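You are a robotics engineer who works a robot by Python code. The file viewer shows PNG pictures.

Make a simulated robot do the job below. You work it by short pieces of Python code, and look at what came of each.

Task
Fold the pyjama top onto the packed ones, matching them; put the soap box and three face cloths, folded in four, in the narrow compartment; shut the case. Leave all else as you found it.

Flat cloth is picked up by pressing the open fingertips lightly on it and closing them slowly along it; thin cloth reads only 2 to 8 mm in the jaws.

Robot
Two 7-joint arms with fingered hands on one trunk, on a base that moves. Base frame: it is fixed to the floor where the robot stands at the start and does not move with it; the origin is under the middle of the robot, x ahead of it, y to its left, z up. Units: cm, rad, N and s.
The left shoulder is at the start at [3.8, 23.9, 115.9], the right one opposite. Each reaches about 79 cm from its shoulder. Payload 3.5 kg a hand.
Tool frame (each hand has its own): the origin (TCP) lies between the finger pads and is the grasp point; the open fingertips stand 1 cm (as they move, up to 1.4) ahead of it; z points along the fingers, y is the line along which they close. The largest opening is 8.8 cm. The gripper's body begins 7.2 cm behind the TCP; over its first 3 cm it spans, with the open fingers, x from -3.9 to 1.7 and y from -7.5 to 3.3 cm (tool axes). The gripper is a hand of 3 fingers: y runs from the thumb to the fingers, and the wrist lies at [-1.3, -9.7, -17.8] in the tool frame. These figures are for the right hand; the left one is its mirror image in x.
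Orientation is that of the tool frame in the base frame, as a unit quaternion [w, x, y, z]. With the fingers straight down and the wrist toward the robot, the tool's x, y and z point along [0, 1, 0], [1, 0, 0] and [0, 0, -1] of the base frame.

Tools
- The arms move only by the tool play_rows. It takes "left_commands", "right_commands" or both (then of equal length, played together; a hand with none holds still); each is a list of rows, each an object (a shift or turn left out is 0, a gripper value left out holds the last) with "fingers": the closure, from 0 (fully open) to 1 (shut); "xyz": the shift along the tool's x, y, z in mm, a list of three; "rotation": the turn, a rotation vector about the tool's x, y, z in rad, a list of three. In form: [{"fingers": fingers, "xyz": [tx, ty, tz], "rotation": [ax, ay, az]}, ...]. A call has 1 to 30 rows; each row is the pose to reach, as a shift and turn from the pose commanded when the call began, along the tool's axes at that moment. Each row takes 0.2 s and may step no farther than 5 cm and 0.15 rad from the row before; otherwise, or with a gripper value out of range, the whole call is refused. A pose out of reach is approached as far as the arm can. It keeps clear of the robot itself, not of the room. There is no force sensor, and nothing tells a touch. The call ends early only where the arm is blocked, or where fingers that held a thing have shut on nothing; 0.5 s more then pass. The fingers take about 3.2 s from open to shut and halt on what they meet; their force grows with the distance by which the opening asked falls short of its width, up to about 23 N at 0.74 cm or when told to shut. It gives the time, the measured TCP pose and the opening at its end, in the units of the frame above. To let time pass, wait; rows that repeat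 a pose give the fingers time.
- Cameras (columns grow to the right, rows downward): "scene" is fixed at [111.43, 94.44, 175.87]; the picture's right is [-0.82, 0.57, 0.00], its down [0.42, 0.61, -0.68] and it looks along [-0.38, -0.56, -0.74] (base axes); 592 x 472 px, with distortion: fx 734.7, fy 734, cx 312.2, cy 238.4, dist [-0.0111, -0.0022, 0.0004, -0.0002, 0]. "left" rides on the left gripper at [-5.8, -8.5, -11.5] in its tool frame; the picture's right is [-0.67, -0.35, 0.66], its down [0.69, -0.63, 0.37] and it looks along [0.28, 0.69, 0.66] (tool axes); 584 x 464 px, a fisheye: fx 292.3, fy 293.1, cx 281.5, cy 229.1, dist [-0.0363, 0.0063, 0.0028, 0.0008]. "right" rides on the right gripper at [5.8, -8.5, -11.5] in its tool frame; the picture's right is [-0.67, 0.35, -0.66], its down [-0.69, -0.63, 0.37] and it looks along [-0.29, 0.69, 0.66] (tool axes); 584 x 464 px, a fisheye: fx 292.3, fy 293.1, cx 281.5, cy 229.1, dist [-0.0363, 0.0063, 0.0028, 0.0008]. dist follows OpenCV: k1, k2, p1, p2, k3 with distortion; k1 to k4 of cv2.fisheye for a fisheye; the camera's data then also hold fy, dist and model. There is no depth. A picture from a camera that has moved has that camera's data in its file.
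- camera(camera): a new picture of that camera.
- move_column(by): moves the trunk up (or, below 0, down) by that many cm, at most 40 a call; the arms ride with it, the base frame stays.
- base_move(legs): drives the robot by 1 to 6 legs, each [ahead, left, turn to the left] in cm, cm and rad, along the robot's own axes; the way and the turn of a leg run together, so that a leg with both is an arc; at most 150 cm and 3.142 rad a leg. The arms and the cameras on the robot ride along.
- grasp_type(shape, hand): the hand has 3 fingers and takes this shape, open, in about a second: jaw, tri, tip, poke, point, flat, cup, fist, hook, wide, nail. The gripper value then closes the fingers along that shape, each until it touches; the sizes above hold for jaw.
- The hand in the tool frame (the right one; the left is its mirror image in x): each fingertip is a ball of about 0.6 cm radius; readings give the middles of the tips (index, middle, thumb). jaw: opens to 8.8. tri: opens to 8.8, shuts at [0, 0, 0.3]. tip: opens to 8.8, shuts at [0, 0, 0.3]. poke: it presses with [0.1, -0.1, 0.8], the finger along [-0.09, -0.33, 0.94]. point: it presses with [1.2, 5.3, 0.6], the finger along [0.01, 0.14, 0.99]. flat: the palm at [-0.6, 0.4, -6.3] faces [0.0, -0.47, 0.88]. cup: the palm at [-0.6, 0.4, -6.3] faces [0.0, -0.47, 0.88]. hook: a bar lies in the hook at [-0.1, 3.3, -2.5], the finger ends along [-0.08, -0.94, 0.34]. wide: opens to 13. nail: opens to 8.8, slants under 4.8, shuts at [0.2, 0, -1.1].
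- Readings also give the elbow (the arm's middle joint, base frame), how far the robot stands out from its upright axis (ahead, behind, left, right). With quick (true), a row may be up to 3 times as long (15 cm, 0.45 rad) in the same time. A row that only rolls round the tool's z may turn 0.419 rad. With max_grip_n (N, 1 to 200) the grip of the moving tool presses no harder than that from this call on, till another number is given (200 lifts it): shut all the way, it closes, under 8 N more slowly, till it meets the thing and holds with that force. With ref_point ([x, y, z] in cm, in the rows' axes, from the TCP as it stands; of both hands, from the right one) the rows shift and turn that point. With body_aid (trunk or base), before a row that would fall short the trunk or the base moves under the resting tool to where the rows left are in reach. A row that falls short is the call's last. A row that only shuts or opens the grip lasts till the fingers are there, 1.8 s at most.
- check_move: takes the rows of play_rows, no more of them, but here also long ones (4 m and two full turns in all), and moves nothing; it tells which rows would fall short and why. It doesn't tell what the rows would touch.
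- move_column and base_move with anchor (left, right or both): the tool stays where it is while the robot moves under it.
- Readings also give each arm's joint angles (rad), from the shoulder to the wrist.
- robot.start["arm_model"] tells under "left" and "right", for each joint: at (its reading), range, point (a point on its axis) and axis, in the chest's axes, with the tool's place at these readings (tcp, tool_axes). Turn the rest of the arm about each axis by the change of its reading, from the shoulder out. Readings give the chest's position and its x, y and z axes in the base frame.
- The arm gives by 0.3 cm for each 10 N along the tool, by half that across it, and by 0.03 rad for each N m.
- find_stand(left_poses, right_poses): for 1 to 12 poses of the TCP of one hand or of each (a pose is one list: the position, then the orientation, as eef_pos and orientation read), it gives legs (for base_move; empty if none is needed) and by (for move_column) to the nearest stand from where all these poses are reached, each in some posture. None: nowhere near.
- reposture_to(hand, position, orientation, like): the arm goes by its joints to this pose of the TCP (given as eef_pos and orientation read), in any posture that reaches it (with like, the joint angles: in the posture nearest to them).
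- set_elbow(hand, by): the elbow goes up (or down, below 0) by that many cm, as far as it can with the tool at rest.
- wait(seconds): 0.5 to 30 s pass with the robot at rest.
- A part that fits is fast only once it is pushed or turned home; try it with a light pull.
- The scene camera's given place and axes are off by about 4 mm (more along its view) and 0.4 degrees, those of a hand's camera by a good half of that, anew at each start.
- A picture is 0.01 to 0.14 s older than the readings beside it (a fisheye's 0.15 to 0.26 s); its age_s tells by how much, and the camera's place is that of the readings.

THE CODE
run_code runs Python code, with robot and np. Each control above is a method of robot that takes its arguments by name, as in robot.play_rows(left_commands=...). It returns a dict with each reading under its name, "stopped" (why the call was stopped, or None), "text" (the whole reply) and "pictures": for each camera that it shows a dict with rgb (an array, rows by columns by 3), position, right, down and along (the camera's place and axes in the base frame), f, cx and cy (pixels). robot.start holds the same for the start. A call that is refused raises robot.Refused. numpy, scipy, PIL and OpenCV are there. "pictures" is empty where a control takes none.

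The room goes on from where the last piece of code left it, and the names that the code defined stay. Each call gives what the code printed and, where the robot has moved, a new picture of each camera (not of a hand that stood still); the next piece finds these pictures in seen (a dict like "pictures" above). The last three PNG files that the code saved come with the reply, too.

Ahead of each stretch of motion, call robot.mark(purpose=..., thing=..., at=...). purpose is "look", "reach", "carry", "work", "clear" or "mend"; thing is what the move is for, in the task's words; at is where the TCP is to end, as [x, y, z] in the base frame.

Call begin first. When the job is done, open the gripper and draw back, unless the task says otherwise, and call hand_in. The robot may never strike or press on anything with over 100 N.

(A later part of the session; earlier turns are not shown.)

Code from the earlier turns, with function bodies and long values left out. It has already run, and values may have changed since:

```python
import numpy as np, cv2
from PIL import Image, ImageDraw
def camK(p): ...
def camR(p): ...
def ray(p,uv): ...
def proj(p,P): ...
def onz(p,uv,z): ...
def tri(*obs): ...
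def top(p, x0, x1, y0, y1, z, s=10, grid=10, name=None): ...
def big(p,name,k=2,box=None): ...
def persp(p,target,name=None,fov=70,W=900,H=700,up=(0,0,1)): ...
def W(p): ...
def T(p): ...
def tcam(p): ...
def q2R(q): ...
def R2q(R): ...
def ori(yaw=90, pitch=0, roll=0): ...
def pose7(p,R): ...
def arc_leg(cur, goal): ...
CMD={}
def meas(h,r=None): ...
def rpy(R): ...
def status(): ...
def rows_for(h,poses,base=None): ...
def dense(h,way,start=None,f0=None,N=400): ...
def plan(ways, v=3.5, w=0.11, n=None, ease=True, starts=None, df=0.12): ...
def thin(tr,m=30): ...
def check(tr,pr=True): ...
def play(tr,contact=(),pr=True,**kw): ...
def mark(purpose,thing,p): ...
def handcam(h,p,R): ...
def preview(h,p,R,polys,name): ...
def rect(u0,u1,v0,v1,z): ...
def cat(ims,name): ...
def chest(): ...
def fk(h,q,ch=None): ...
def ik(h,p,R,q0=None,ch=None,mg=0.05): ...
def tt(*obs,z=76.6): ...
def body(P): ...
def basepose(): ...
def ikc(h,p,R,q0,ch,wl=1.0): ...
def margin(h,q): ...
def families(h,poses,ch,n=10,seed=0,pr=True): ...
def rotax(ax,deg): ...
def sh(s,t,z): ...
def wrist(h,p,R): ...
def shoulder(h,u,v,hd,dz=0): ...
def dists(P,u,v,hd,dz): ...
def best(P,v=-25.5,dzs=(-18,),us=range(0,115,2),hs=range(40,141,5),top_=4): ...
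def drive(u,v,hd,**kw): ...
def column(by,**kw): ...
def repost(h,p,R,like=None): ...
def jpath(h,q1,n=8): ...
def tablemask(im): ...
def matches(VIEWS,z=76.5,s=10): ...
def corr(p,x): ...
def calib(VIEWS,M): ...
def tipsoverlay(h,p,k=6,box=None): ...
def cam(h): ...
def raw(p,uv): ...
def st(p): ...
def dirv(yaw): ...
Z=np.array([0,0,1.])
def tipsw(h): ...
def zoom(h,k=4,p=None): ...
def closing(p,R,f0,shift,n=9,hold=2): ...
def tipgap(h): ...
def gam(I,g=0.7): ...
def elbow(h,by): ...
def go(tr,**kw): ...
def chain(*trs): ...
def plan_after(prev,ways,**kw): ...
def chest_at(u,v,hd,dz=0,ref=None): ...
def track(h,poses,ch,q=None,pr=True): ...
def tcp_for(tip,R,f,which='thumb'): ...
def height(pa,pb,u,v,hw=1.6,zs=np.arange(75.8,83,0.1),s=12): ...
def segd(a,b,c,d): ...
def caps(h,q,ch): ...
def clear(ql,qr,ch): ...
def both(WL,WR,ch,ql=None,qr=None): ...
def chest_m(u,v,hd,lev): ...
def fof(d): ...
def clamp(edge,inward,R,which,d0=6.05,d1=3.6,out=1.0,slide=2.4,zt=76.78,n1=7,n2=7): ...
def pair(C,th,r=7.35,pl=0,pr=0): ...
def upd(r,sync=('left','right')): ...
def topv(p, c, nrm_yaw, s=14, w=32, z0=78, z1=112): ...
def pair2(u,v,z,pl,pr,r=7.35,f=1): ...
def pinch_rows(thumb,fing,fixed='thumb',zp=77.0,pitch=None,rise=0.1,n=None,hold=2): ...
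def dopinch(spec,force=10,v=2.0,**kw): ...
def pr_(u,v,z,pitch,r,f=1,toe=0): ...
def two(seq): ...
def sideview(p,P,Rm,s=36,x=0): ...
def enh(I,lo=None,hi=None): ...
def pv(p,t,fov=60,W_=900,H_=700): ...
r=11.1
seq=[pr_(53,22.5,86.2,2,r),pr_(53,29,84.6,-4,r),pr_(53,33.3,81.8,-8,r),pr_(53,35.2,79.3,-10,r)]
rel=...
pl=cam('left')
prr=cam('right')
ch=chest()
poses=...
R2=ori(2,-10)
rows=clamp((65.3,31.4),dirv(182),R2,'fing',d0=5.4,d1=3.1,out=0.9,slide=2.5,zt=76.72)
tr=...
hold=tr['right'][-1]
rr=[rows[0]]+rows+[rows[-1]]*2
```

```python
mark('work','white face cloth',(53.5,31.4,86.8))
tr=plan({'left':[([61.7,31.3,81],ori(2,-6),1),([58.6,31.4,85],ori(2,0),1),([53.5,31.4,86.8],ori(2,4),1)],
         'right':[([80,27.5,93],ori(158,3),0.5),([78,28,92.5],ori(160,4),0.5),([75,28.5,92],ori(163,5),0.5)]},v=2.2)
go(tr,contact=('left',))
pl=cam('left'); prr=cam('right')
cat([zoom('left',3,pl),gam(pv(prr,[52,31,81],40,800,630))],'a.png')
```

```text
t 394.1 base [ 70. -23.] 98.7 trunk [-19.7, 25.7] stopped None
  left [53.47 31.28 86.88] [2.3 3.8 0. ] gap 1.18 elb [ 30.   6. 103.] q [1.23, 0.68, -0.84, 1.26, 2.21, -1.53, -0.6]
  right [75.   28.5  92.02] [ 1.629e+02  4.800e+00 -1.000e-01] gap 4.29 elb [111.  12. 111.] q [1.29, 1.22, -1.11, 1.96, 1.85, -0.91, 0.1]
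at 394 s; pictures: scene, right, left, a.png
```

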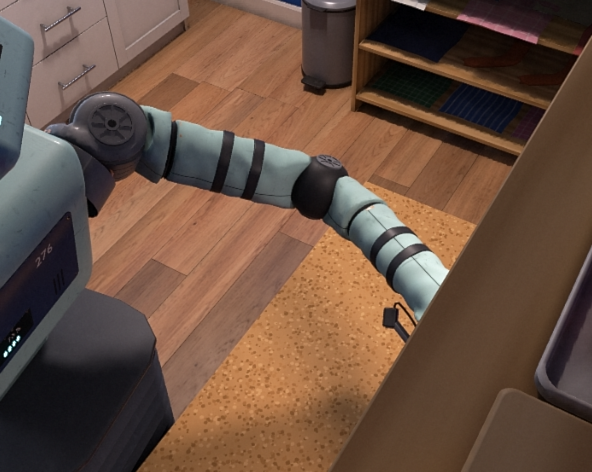

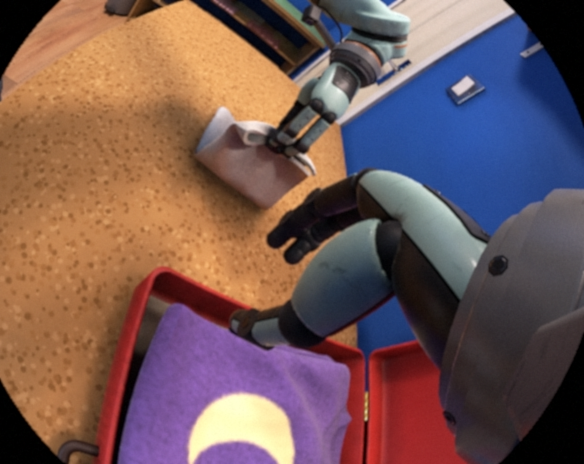

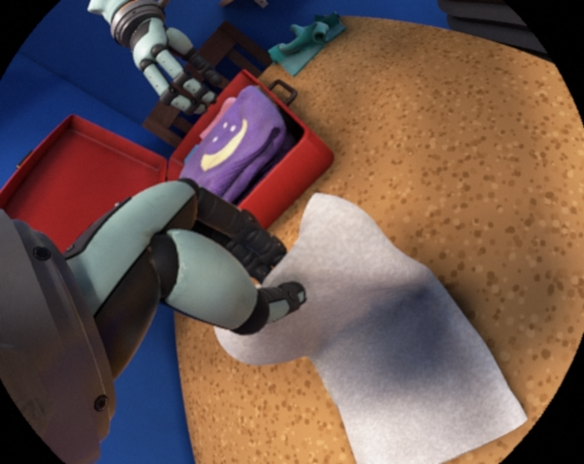

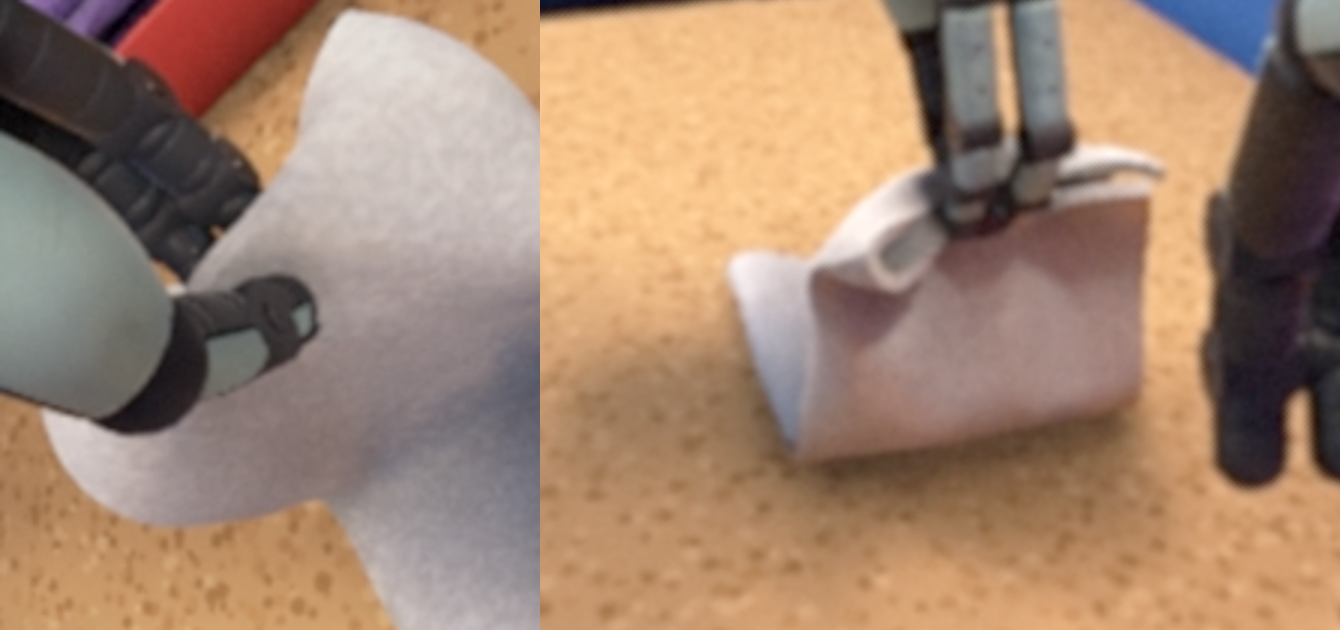

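```python
mark('work','white face cloth',(43.2,31.4,80.2))
Re=ori(3,14); P=np.array([43.2,31.4,80.2])
tr=plan({'left':[([49,31.4,86],ori(2,8),1),([45.2,31.4,83],ori(3,12),1),(P,Re,1)]},v=2.2)
t1={'left':[(P,Re,1),(P,Re,0.88),(P+0.3*Z,Re,0.76),(P+1.0*Z,Re,0.66)]}
go(chain(tr,t1),contact=('left',))
mark('clear','white face cloth',(34,30,88))
go(plan({'left':[(P+[0,0,5],ori(6,10),0.58),([34,30,88],ori(25,0),0.56)],'right':[([68,30,90.5],ori(168,8),0.48),([56,31.2,86],ori(176,15),0.47)]},v=3),contact=('left',))
pl=cam('left'); prr=cam('right')
cat([enh(top(pl,36,62,18,44,77.6,s=24,grid=2)),enh(top(prr,36,62,18,44,77.6,s=24,grid=2))],'a.png')
```

```text
t 397.5 base [ 70. -23.] 98.7 trunk [-19.7, 25.7] stopped None
  left [43.15 31.25 81.32] [ 3.1 13.7 -0.1] gap 3.11 elb [28.  3. 99.] q [1.06, 0.72, -0.67, 0.97, 2.42, -1.67, -0.97]
  right [74.93 28.49 91.97] [ 1.629e+02  4.800e+00 -1.000e-01] gap 4.29 elb [111.  12. 111.] q [1.29, 1.22, -1.11, 1.96, 1.84, -0.91, 0.1]
t 400.2 base [ 70. -23.] 98.7 trunk [-19.7, 25.7] stopped None
  left [33.96 29.79 88.07] [24.9  0.1 -0.1] gap 3.81 elb [ 21.  -2. 105.] q [1.06, 1.06, -0.72, 1.32, 2.25, -1.48, -0.55]
  right [56.   31.24 85.97] [176.1  14.8  -0. ] gap 4.51 elb [ 95.  17. 102.] q [1.29, 0.58, -1.09, 1.39, 1.86, -0.84, -0.31]
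at 400 s; pictures: scene, right, left, a.png
```

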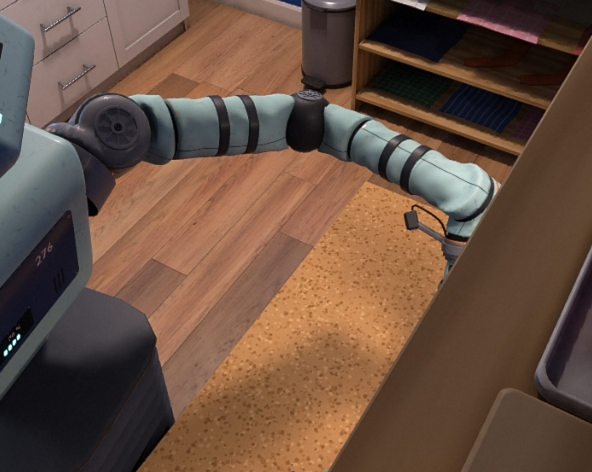

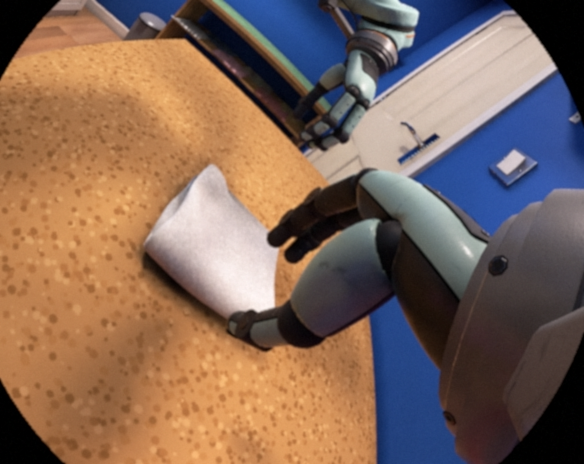

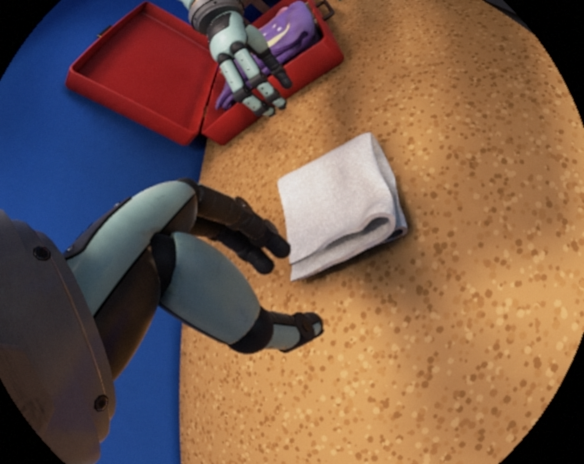

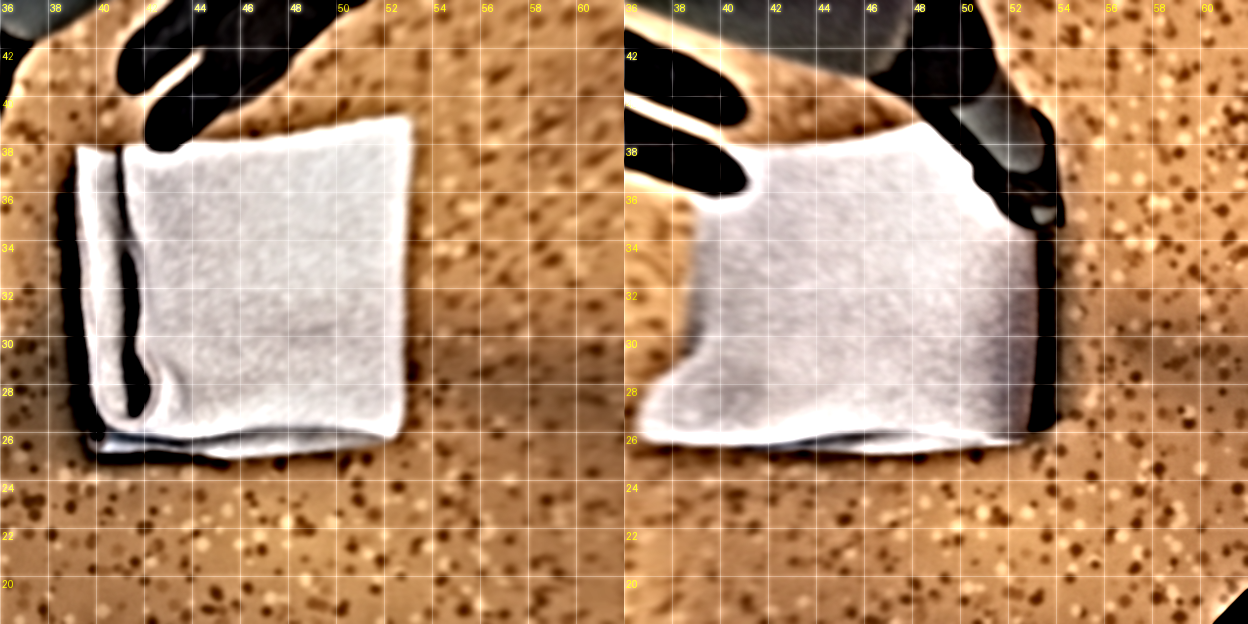

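```python
R2=ori(178,19)
rows=clamp((53.2,31.65),dirv(178),R2,'thumb',d0=5.9,d1=3.2,out=0.9,slide=2.6,zt=76.72)
mark('reach','white face cloth',rows[-1][0])
tr=plan({'right':[(rows[0][0]+3*Z,R2,rows[0][2]),rows[0]]},v=2.2)
tr=chain(tr,{'right':[rows[0]]+rows+[rows[-1]]*2})
go(tr,contact=('right',),max_grip_n=12)
print(tipgap('right'),tipsw('right'))
cat([zoom('right',3),gam(pv(cam('left'),[48,31,78],45,630,630))],'a.png')
```

```text
t 405.3 base [ 70. -23.] 98.7 trunk [-19.7, 25.7] stopped None
  left [34.05 29.83 88.12] [24.9  0.1  0. ] gap 3.81 elb [ 21.  -2. 105.] q [1.06, 1.06, -0.72, 1.32, 2.25, -1.48, -0.55]
  right [50.13 31.82 77.67] [ 1.778e+02  1.900e+01 -1.000e-01] gap 1.33 elb [87. 14. 97.] q [1.18, 0.26, -0.98, 0.94, 1.93, -0.8, -0.75]
[2.2  2.34] [[48.99, 31.31, 77.7], [49.0, 32.78, 77.79], [51.05, 31.84, 77.13]]
at 405 s; pictures: scene, right, a.png
```

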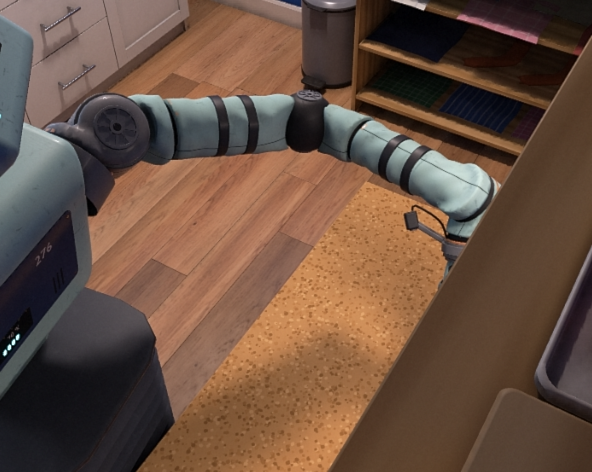

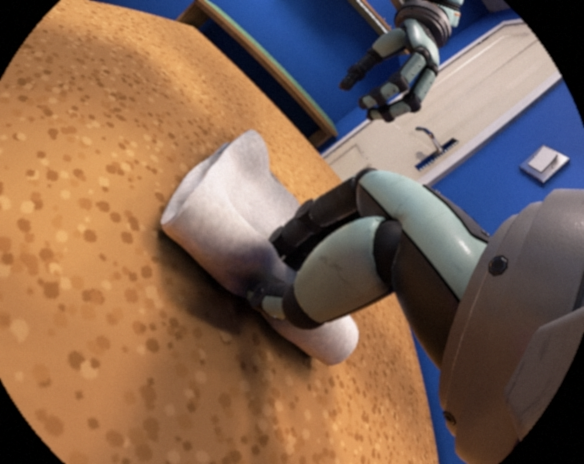

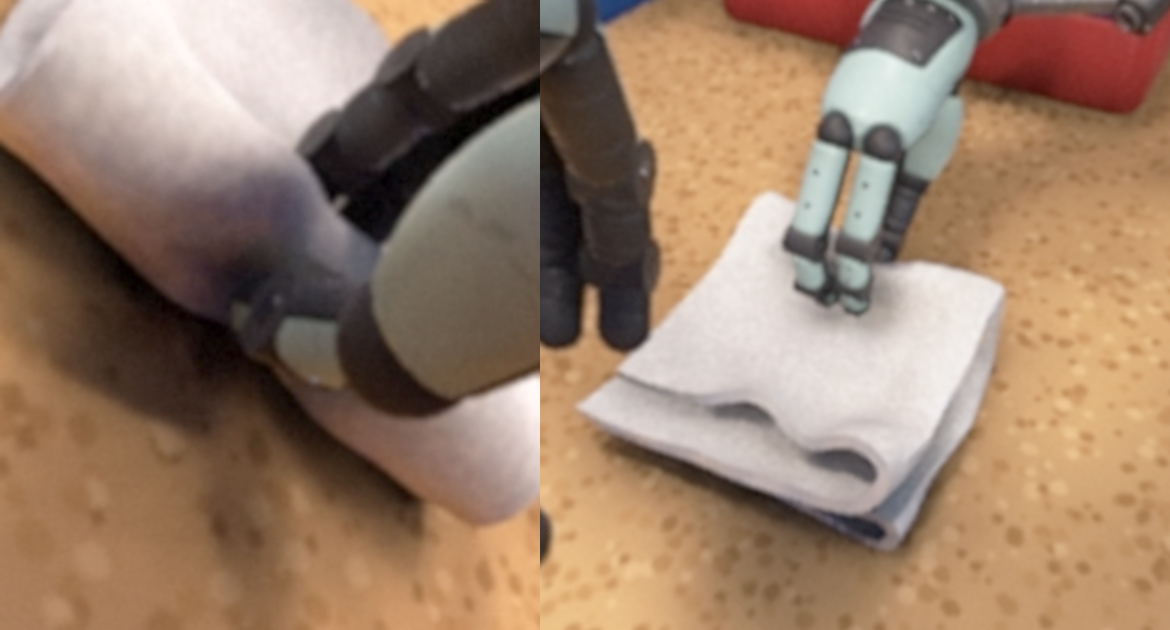

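```python
mark('carry','white face cloth',(106,48.5,95))
t0=plan({'right':[([50.2,31.8,81],ori(178,15),1),([50,31.8,87],ori(175,8),1),([52,32,95],ori(160,6),1),([61,33,100],ori(135,8),1)]},v=2.8)
go(t0,contact=('right',))
trA=plan({'right':[([76,36,100.5],ori(112,10),1),([94,42,100],ori(96,16),1),([105,47.5,98.5],ori(90,23),1),([106,48.8,95],ori(90,25),1)],
          'left':[([42,27,89],ori(32,0),0.56),([56,21,90],ori(44,0),0.58),([69,18,90],ori(52,0),0.6),([74,17.5,90],ori(55,0),0.6)]},v=3.5)
go(trA,contact=('right',))
prr=cam('right'); pl=cam('left')
cat([gam(Image.fromarray(prr['rgb']).crop((60,120,420,464)).resize((810,774),Image.BICUBIC)),gam(pv(pl,[106,44,85],35,774,774))],'a.png')
```

```text
t 408.2 base [ 70. -23.] 98.7 trunk [-19.7, 25.7] stopped None
  left [34.04 29.87 88.11] [24.9  0.1 -0.1] gap 3.81 elb [ 21.  -2. 105.] q [1.06, 1.06, -0.72, 1.32, 2.25, -1.48, -0.54]
  right [61.07 33.   99.98] [134.9   8.3   0.3] gap 1.29 elb [ 99.  18. 118.] q [1.75, 0.87, -1.34, 1.78, 1.44, -1.07, 1.15]
t 412.8 base [ 70. -23.] 98.7 trunk [-19.7, 25.7] stopped None
  left [74.04 17.47 90.04] [55.1 -0.4 -0.2] gap 3.7 elb [ 39.  10. 104.] q [1.42, 0.42, -1.18, 2.02, 1.28, -1.69, 1.58]
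  right [106.27  48.7   94.78] [89.6 24.9  0.4] gap 1.04 elb [117.   6. 115.] q [1.27, 1.53, -1.33, 1.54, 0.78, -0.52, 1.38]
at 413 s; pictures: scene, right, left, a.png
```

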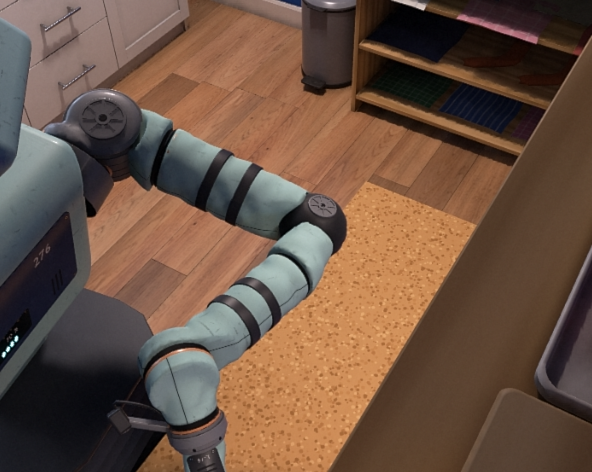

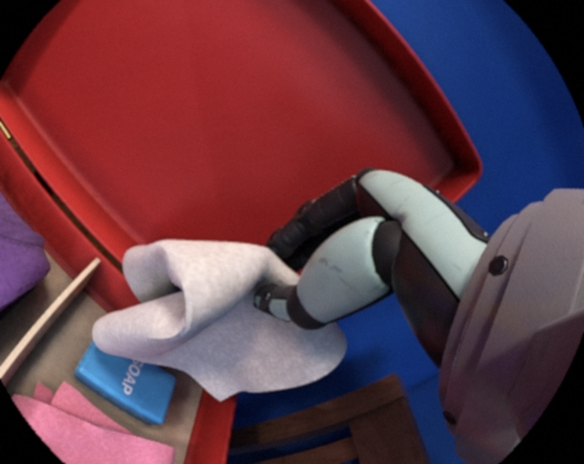

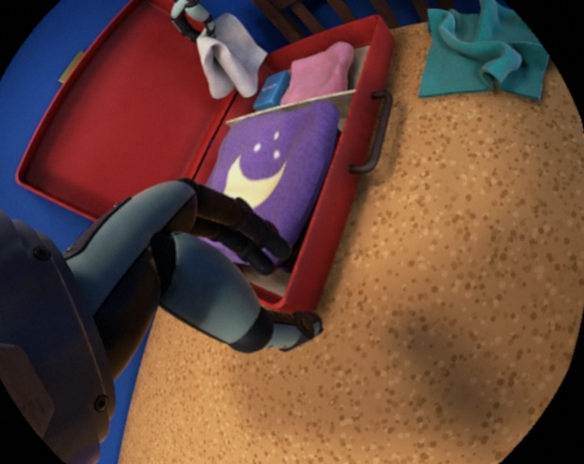

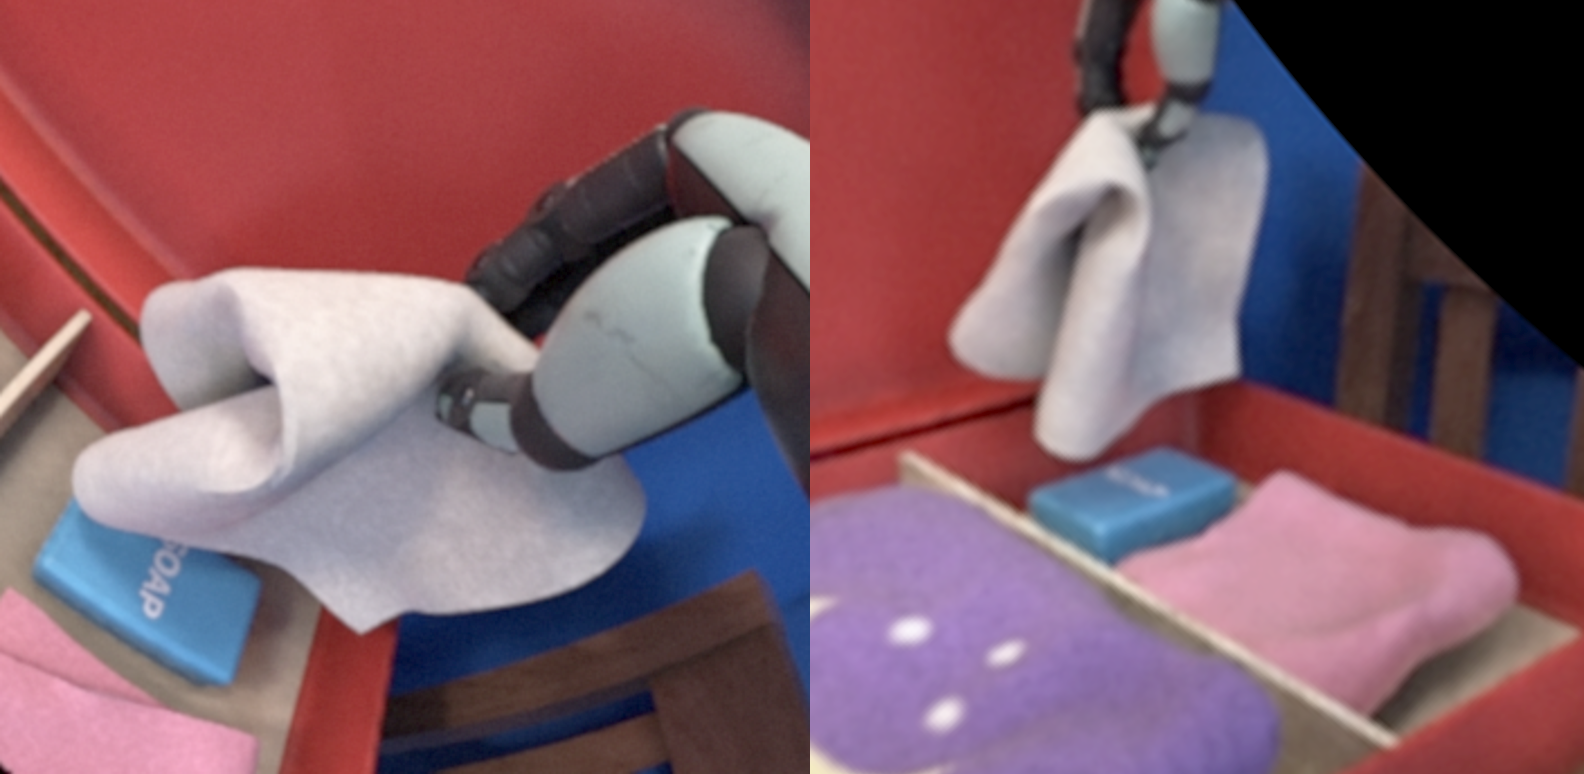

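```python
pp=persp(pl,[106,44,85],None,35,774,774)
def rp(x,y): return np.array([60+x/2.25,120+y/2.25])
for n,a,b in [('near-left lobe',rp(90,510),(255,455)),('near-right',rp(360,633),(430,377)),('far-left lobe',rp(150,330),(145,345)),('spine-right',rp(640,510),(445,135)),('spine-left',rp(250,330),(290,185))]:
    print(n,tri((prr,a),(pp,np.array(b,float))))
```

```text
near-left lobe (array([102.14,  47.41,  81.76]), [0.52, 0.52])
near-right (array([112.94,  48.66,  82.78]), [0.13, 0.13])
far-left lobe (array([100.05,  52.34,  85.73]), [0.69, 0.69])
spine-right (array([114.45,  49.58,  94.21]), [0.04, 0.04])
spine-left (array([102.15,  45.4 ,  93.78]), [0.12, 0.12])
at 413 s; pictures: none, as the robot has not moved
```

```python
mark('carry','white face cloth',(105,33,81.2))
trB=plan({'right':[([105,49.4,92.5],ori(87,25),1),([104.9,48.6,90.3],ori(86,25),1),([104.9,44,87.6],ori(86,23),1),([104.9,38.5,84.6],ori(86,17),1),([105,34.8,82.4],ori(87,11),1),([105,32.8,81.1],ori(87,8),1)]},v=1.8)
go(trB,contact=('right',))
prr=cam('right'); pl=cam('left')
cat([gam(Image.fromarray(prr['rgb']).crop((60,80,420,424)).resize((810,774),Image.BICUBIC)),gam(pv(pl,[106,38,81],35,774,774))],'a.png')
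```

```text
t 416.3 base [ 70. -23.] 98.7 trunk [-19.7, 25.7] stopped None
  left [74.04 17.48 90.03] [55.1 -0.4 -0.2] gap 3.7 elb [ 39.  10. 104.] q [1.42, 0.42, -1.18, 2.02, 1.29, -1.69, 1.58]
  right [105.15  32.69  80.92] [87.   8.1  0.4] gap 0.96 elb [120.   1. 114.] q [0.92, 1.66, -1.31, 1.97, 0.6, -0.73, 1.77]
at 416 s; pictures: scene, right, a.png
```

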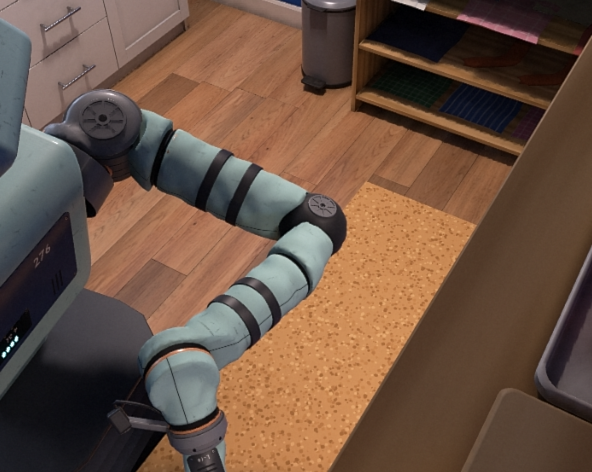

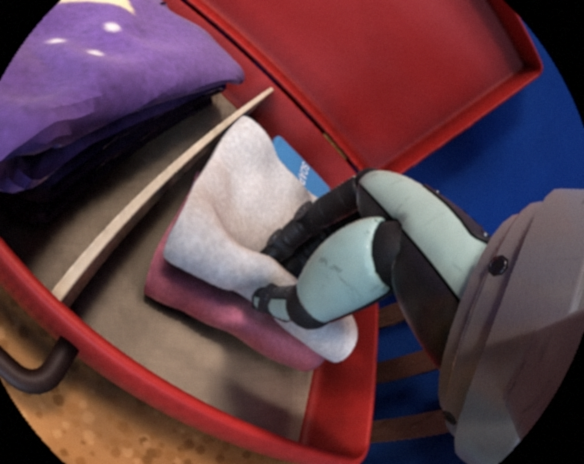

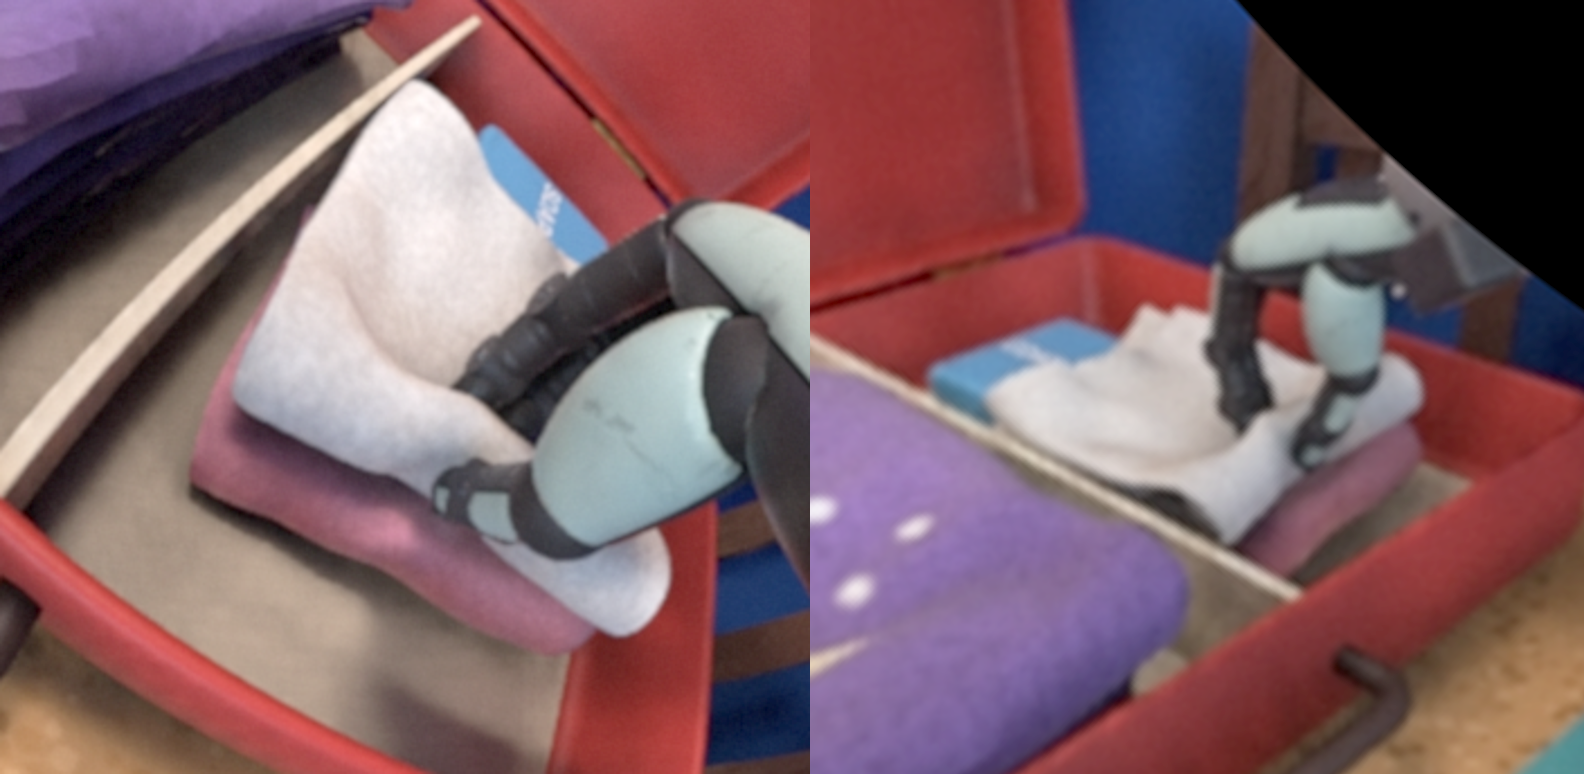

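```python
mark('clear','white face cloth',(100,35,94))
P=CMD['right'][0].copy(); Re=ori(87,8)
t1={'right':[(P,Re,0.84),(P+0.2*Z,Re,0.73),(P+[0,0.1,0.9],Re,0.64)]}
tr=chain(t1,plan_after(t1,{'right':[(P+[0,0.2,5],ori(88,6),0.6),([103,35,93],ori(92,0),0.6)]},v=2.6))
go(tr,contact=('right',))
prr=cam('right'); pl=cam('left')
cat([enh(top(prr,94,118,22,56,79.5,s=22,grid=2)),gam(pv(pl,[106,38,80],35,748,748))],'a.png')
gam(pv(pl,[112,14,80],60,900,700)).save('b.png')
```

```text
t 419.7 base [ 70. -23.] 98.7 trunk [-19.7, 25.7] stopped None
  left [74.05 17.48 90.03] [55.1 -0.4 -0.2] gap 3.7 elb [ 39.  10. 104.] q [1.42, 0.42, -1.18, 2.02, 1.29, -1.69, 1.58]
  right [103.03  34.88  92.74] [91.6  0.1  0.3] gap 3.4 elb [119.   1. 118.] q [1.24, 1.74, -1.25, 1.93, 1.45, -0.93, 1.13]
at 420 s; pictures: scene, right, a.png, b.png
```

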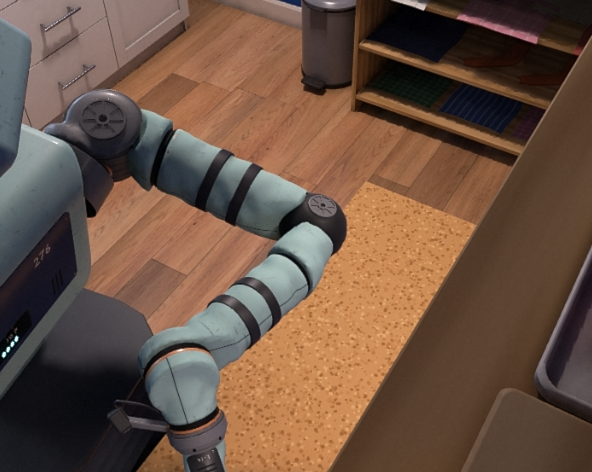

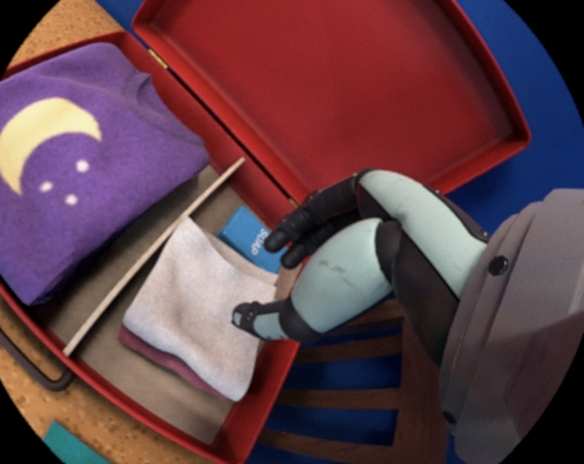

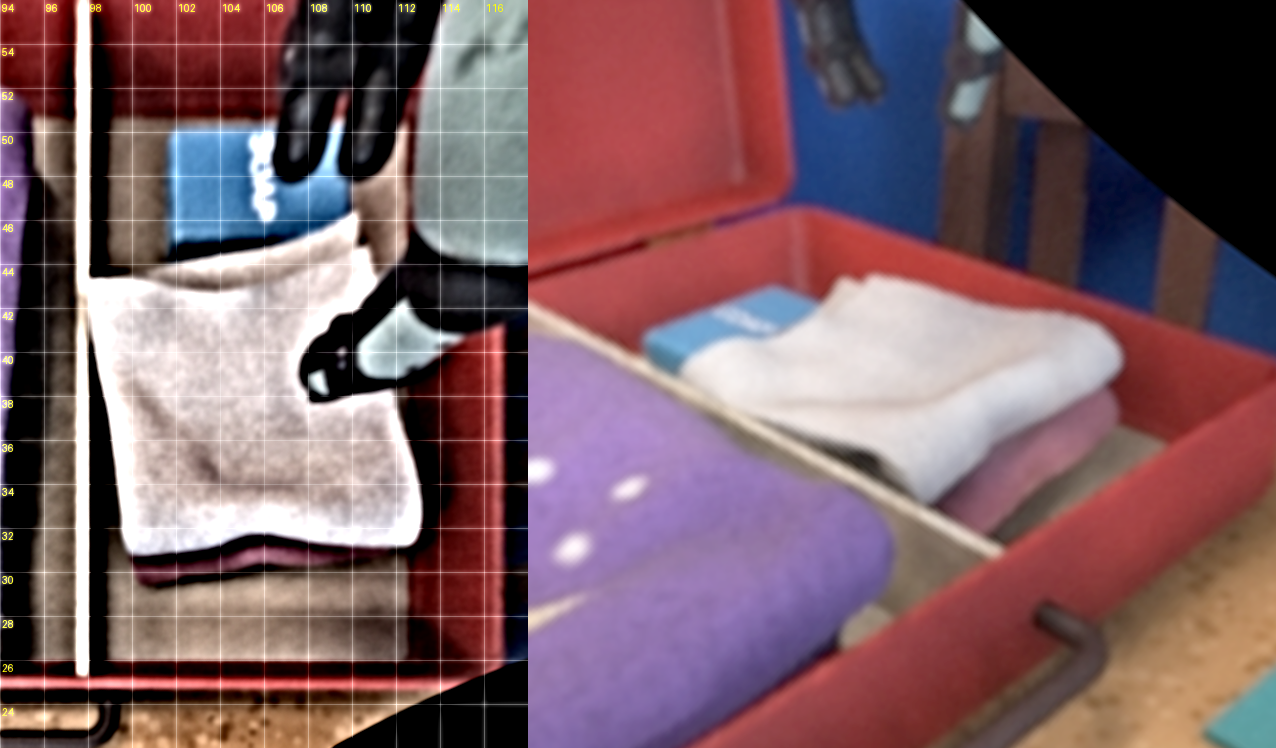

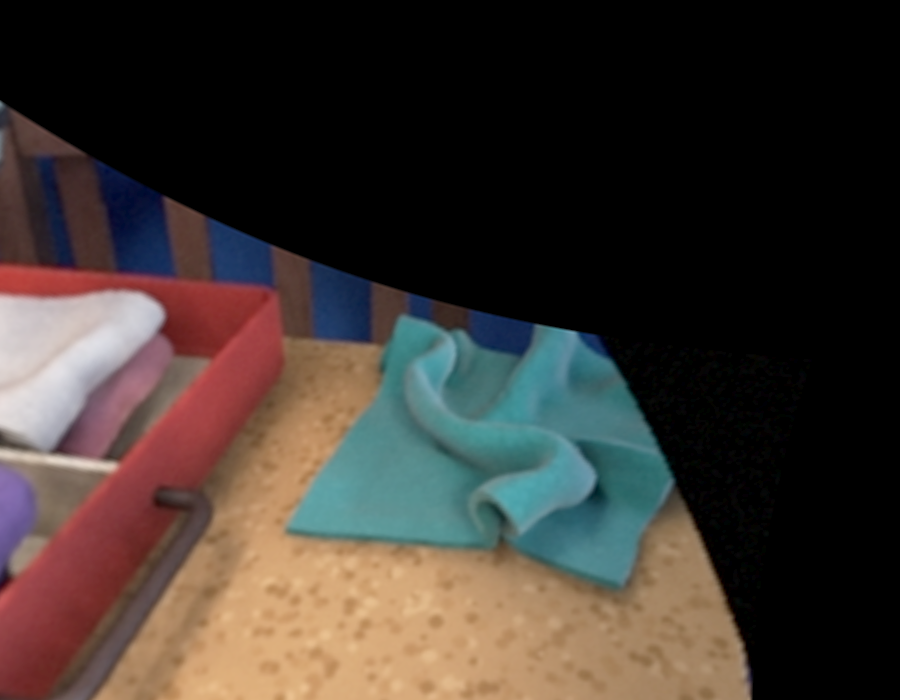

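```python
ch2=chest_at(79,-23,91)
R0=ori(80,-1)
WL=[(np.array([88,17,90.]),ori(47,0)),(np.array([98,17.5,86.]),ori(70,0)),(np.array([101.6,18.3,77.]),R0),(np.array([90,17,79.5]),R0),(np.array([55,18,79.5]),R0)]
WR=[(np.array([84,34,99.]),ori(105,0))]*5
qr=track('right',[(np.array([103,35,93.]),ori(92,0)),(np.array([85,35,97.]),ori(105,0)),(np.array([68,33,99.]),ori(113,0))],chest())[-1]
both(WL,WR,ch2,qr=qr);
```

```text
right [1.2, 1.72, -1.19, 1.92, 1.46, -0.96, 1.12] err 0.0 mg 0.59 elb [119.0, 2.0, 118.0] wr [105.0, 25.0, 111.0]
  right [1.44, 1.35, -1.15, 1.98, 1.52, -1.33, 1.36] err 0.0 mg 0.53 elb [113.0, 11.0, 116.0] wr [89.0, 26.0, 115.0]
  right [1.66, 0.91, -1.23, 1.83, 1.55, -1.53, 1.56] err 0.0 mg 0.68 elb [101.0, 18.0, 116.0] wr [73.0, 25.0, 117.0]
  left [1.46, 0.46, -1.23, 2.02, 1.27, -1.6, 1.56] err 0.0 mg 0.49 elb [52.0, 14.0, 106.0] wr [80.0, 11.0, 108.0]
  left [1.6, 0.05, -1.38, 1.57, 1.25, -1.76, 2.07] err 0.0 mg 0.45 elb [65.0, 13.0, 106.0] wr [93.0, 9.0, 104.0]
  left [1.5, -0.2, -1.5, 1.14, 1.1, -1.61, 2.11] err 0.0 mg 0.20 elb [71.0, 9.0, 102.0] wr [99.0, 9.0, 95.0]
  left [1.29, 0.18, -1.38, 1.76, 1.1, -1.96, 2.24] err 0.0 mg 0.58 elb [59.0, 12.0, 98.0] wr [87.0, 8.0, 97.0]
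  left [0.78, 1.34, -1.08, 2.33, 0.83, -1.22, 1.58] err 0.0 mg 0.19 elb [28.0, -4.0, 106.0] wr [52.0, 9.0, 97.0]
  right [1.67, 0.87, -1.23, 1.77, 1.54, -1.51, 1.54] err 0.0 mg 0.74 elb [114.0, 14.0, 116.0] wr [88.0, 25.0, 117.0]
  right [1.67, 0.88, -1.23, 1.77, 1.54, -1.51, 1.54] err 0.0 mg 0.74 elb [114.0, 14.0, 116.0] wr [88.0, 25.0, 117.0]
  right [1.67, 0.88, -1.23, 1.77, 1.54, -1.51, 1.54] err 0.0 mg 0.74 elb [114.0, 14.0, 116.0] wr [88.0, 25.0, 117.0]
  right [1.67, 0.88, -1.24, 1.77, 1.54, -1.51, 1.54] err 0.0 mg 0.74 elb [114.0, 14.0, 116.0] wr [88.0, 25.0, 117.0]
  right [1.67, 0.88, -1.24, 1.77, 1.54, -1.51, 1.54] err 0.0 mg 0.74 elb [114.0, 14.0, 116.0] wr [88.0, 25.0, 117.0]
  clear [(np.float64(6.4), 'wrist', 'cam'), (np.float64(7.8), 'fore', 'cam'), (np.float64(12.1), 'fore', 'cam'), (np.float64(13.4), 'fore', 'cam'), (np.float64(28.0), 'wrist', 'cam')]
at 420 s; pictures: none, as the robot has not moved
```

```python
mark('reach','green face cloth',(101.6,17.4,77.1))
go(plan({'right':[([86,35.5,97.5],ori(104,0),0.6),([68,35,100],ori(113,0),0.6)]},v=4))
drive(80,-23,91)
go(plan({'left':[([97,17,87.5],ori(66,0),0.62),([101.3,17.8,83.5],ori(80,-1),0.64)]},v=3))
pl=cam('left')
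enh(top(pl,94,120,0,28,76.5,s=30,grid=2)).save('a.png')
```

```text
t 422.6 base [ 70. -23.] 98.7 trunk [-19.7, 25.7] stopped None
  left [74.02 17.47 90.04] [55.1 -0.4 -0.2] gap 3.7 elb [ 39.  10. 104.] q [1.42, 0.42, -1.18, 2.02, 1.29, -1.69, 1.58]
  right [68.07 34.94 99.92] [1.129e+02 0.000e+00 1.000e-01] gap 3.4 elb [101.  18. 118.] q [1.72, 0.92, -1.28, 1.77, 1.58, -1.45, 1.49]
t 424.2 base [ 79.8 -23. ] 91.0 trunk [-19.7, 25.7] stopped None
  left [89.95 16.71 90.05] [47.4 -0.1  0.2] gap 3.7 elb [ 54.  14. 104.] q [1.42, 0.42, -1.18, 2.02, 1.28, -1.69, 1.58]
  right [86.43 34.77 99.93] [105.3  -0.    0.3] gap 3.4 elb [116.  13. 118.] q [1.72, 0.92, -1.28, 1.77, 1.58, -1.45, 1.49]
t 425.9 base [ 79.7 -23. ] 91.2 trunk [-19.7, 25.7] stopped None
  left [101.1   17.87  83.53] [80.1 -0.8  0.1] gap 3.26 elb [ 70.  11. 104.] q [1.55, -0.1, -1.36, 1.38, 1.23, -1.87, 2.2]
  right [86.17 34.81 99.94] [1.053e+02 0.000e+00 1.000e-01] gap 3.4 elb [116.  13. 118.] q [1.72, 0.92, -1.28, 1.77, 1.58, -1.45, 1.49]
at 426 s; pictures: scene, right, left, a.png
```

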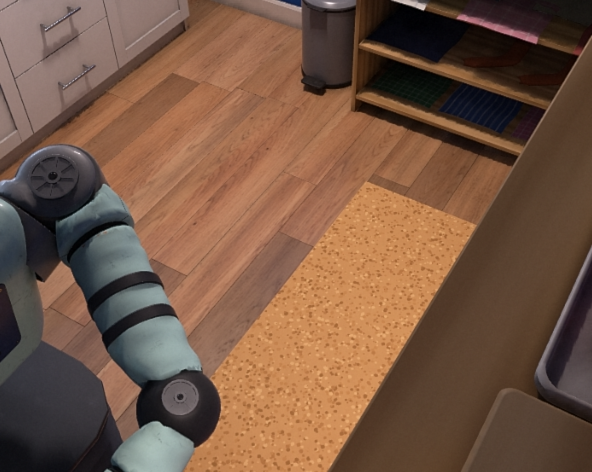

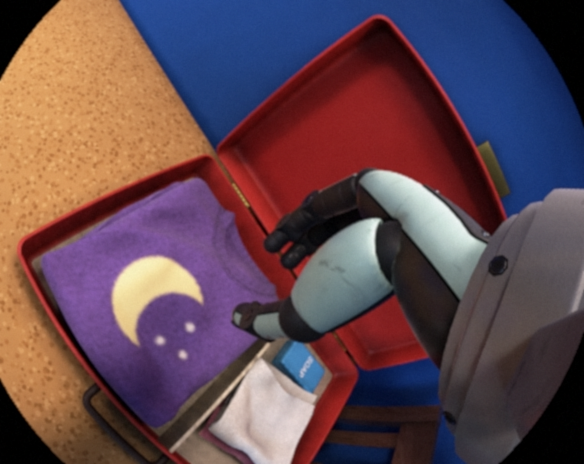

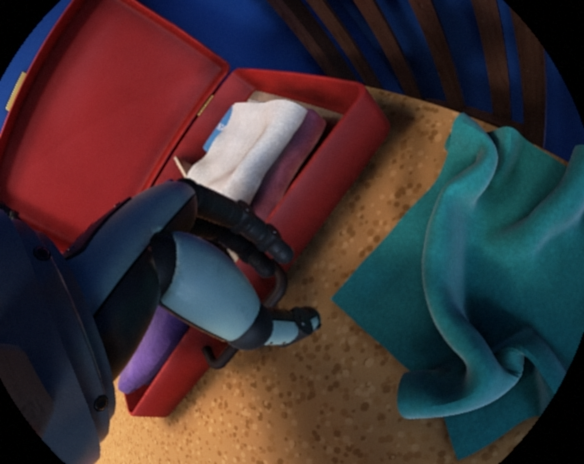

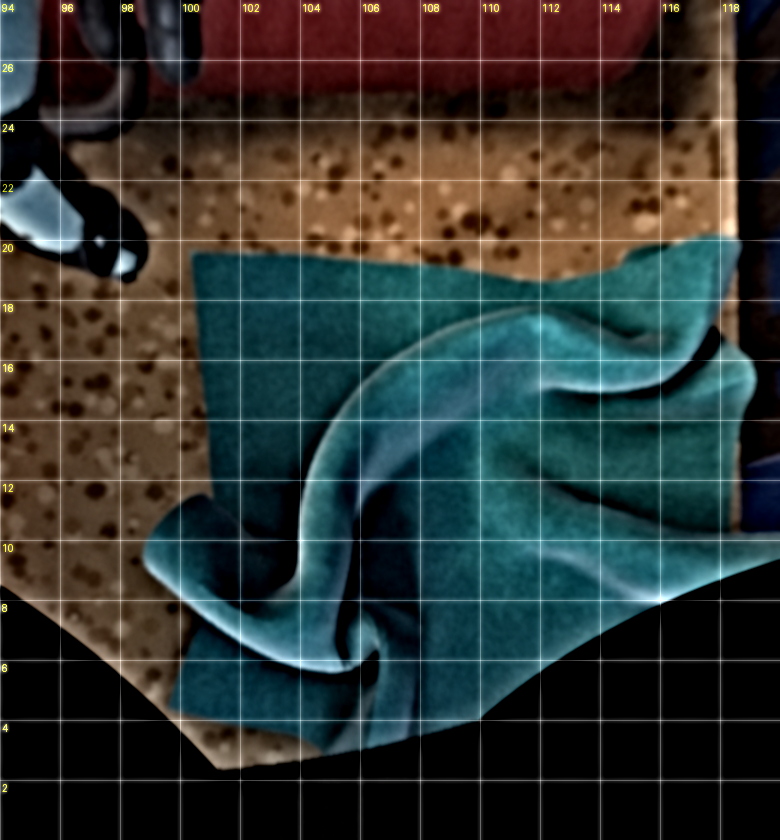

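```python
dopinch({'left':dict(thumb=(101.95,15.9),fing=(102.4,20.35),fixed='thumb',zp=77.02,pitch=-0.5)},n=9)
```

```text
t 429.3 base [ 79.7 -23. ] 91.2 trunk [-19.7, 25.7] stopped None
  left [102.06  16.79  77.15] [84.2 -0.6 -0.2] gap 1.33 elb [ 72.   9. 103.] q [1.56, -0.2, -1.56, 1.22, 1.19, -1.69, 2.3]
  right [86.17 34.8  99.93] [1.053e+02 0.000e+00 1.000e-01] gap 3.4 elb [116.  13. 118.] q [1.72, 0.92, -1.28, 1.77, 1.58, -1.45, 1.49]
left gap 1.33 [1.49 1.84] [[102.63, 17.66, 76.93], [101.25, 17.83, 76.97], [102.19, 16.26, 77.2]]
at 429 s; pictures: scene, left, z.png
```

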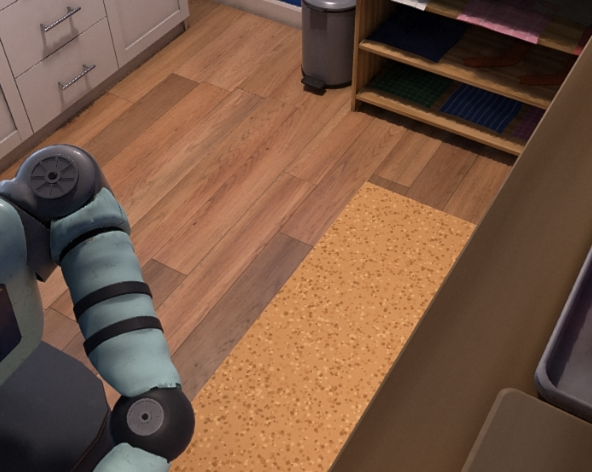

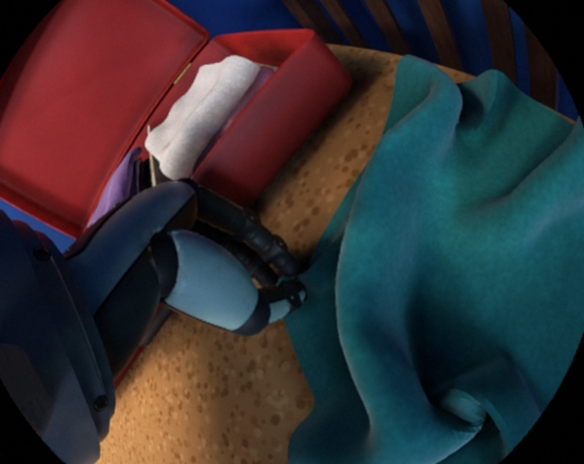

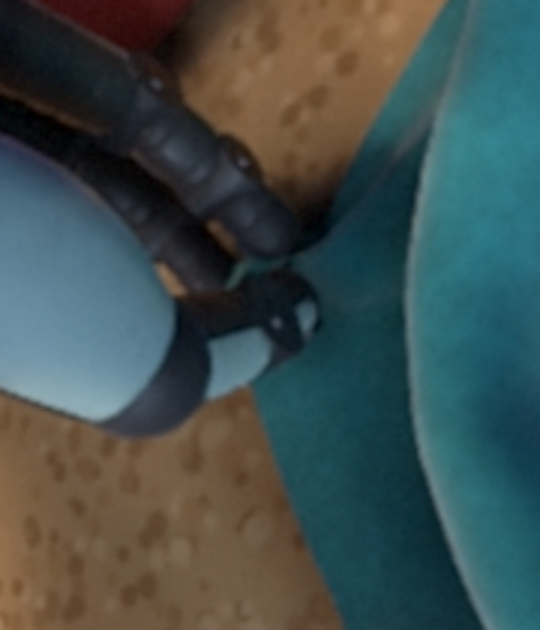

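```python
mark('carry','green face cloth',(41,18,79.3))
go(plan({'left':[([100.5,16.5,79],ori(83,0),1),([90,16.2,79.5],ori(80,0),1),([72,17,79.5],ori(75,0),1),([56.5,21,79.3],ori(71,0),1)]},v=2.8),contact=('left',))
print(tipgap('left'))
pl=cam('left'); enh(top(pl,54,94,0,32,76.5,s=20,grid=2)).save('a.png')
```

```text
t 434.2 base [ 79.7 -23. ] 91.2 trunk [-19.7, 25.7] stopped None
  left [56.56 20.96 79.07] [70.9 -0.1 -0.3] gap 1.29 elb [ 31.   2. 114.] q [1.46, 1.36, -1.86, 2.22, 0.61, -0.82, 1.7]
  right [86.   34.79 99.94] [105.3  -0.    0. ] gap 3.4 elb [116.  13. 118.] q [1.73, 0.92, -1.28, 1.77, 1.58, -1.45, 1.49]
[1.49 1.84]
at 434 s; pictures: scene, left, a.png
```

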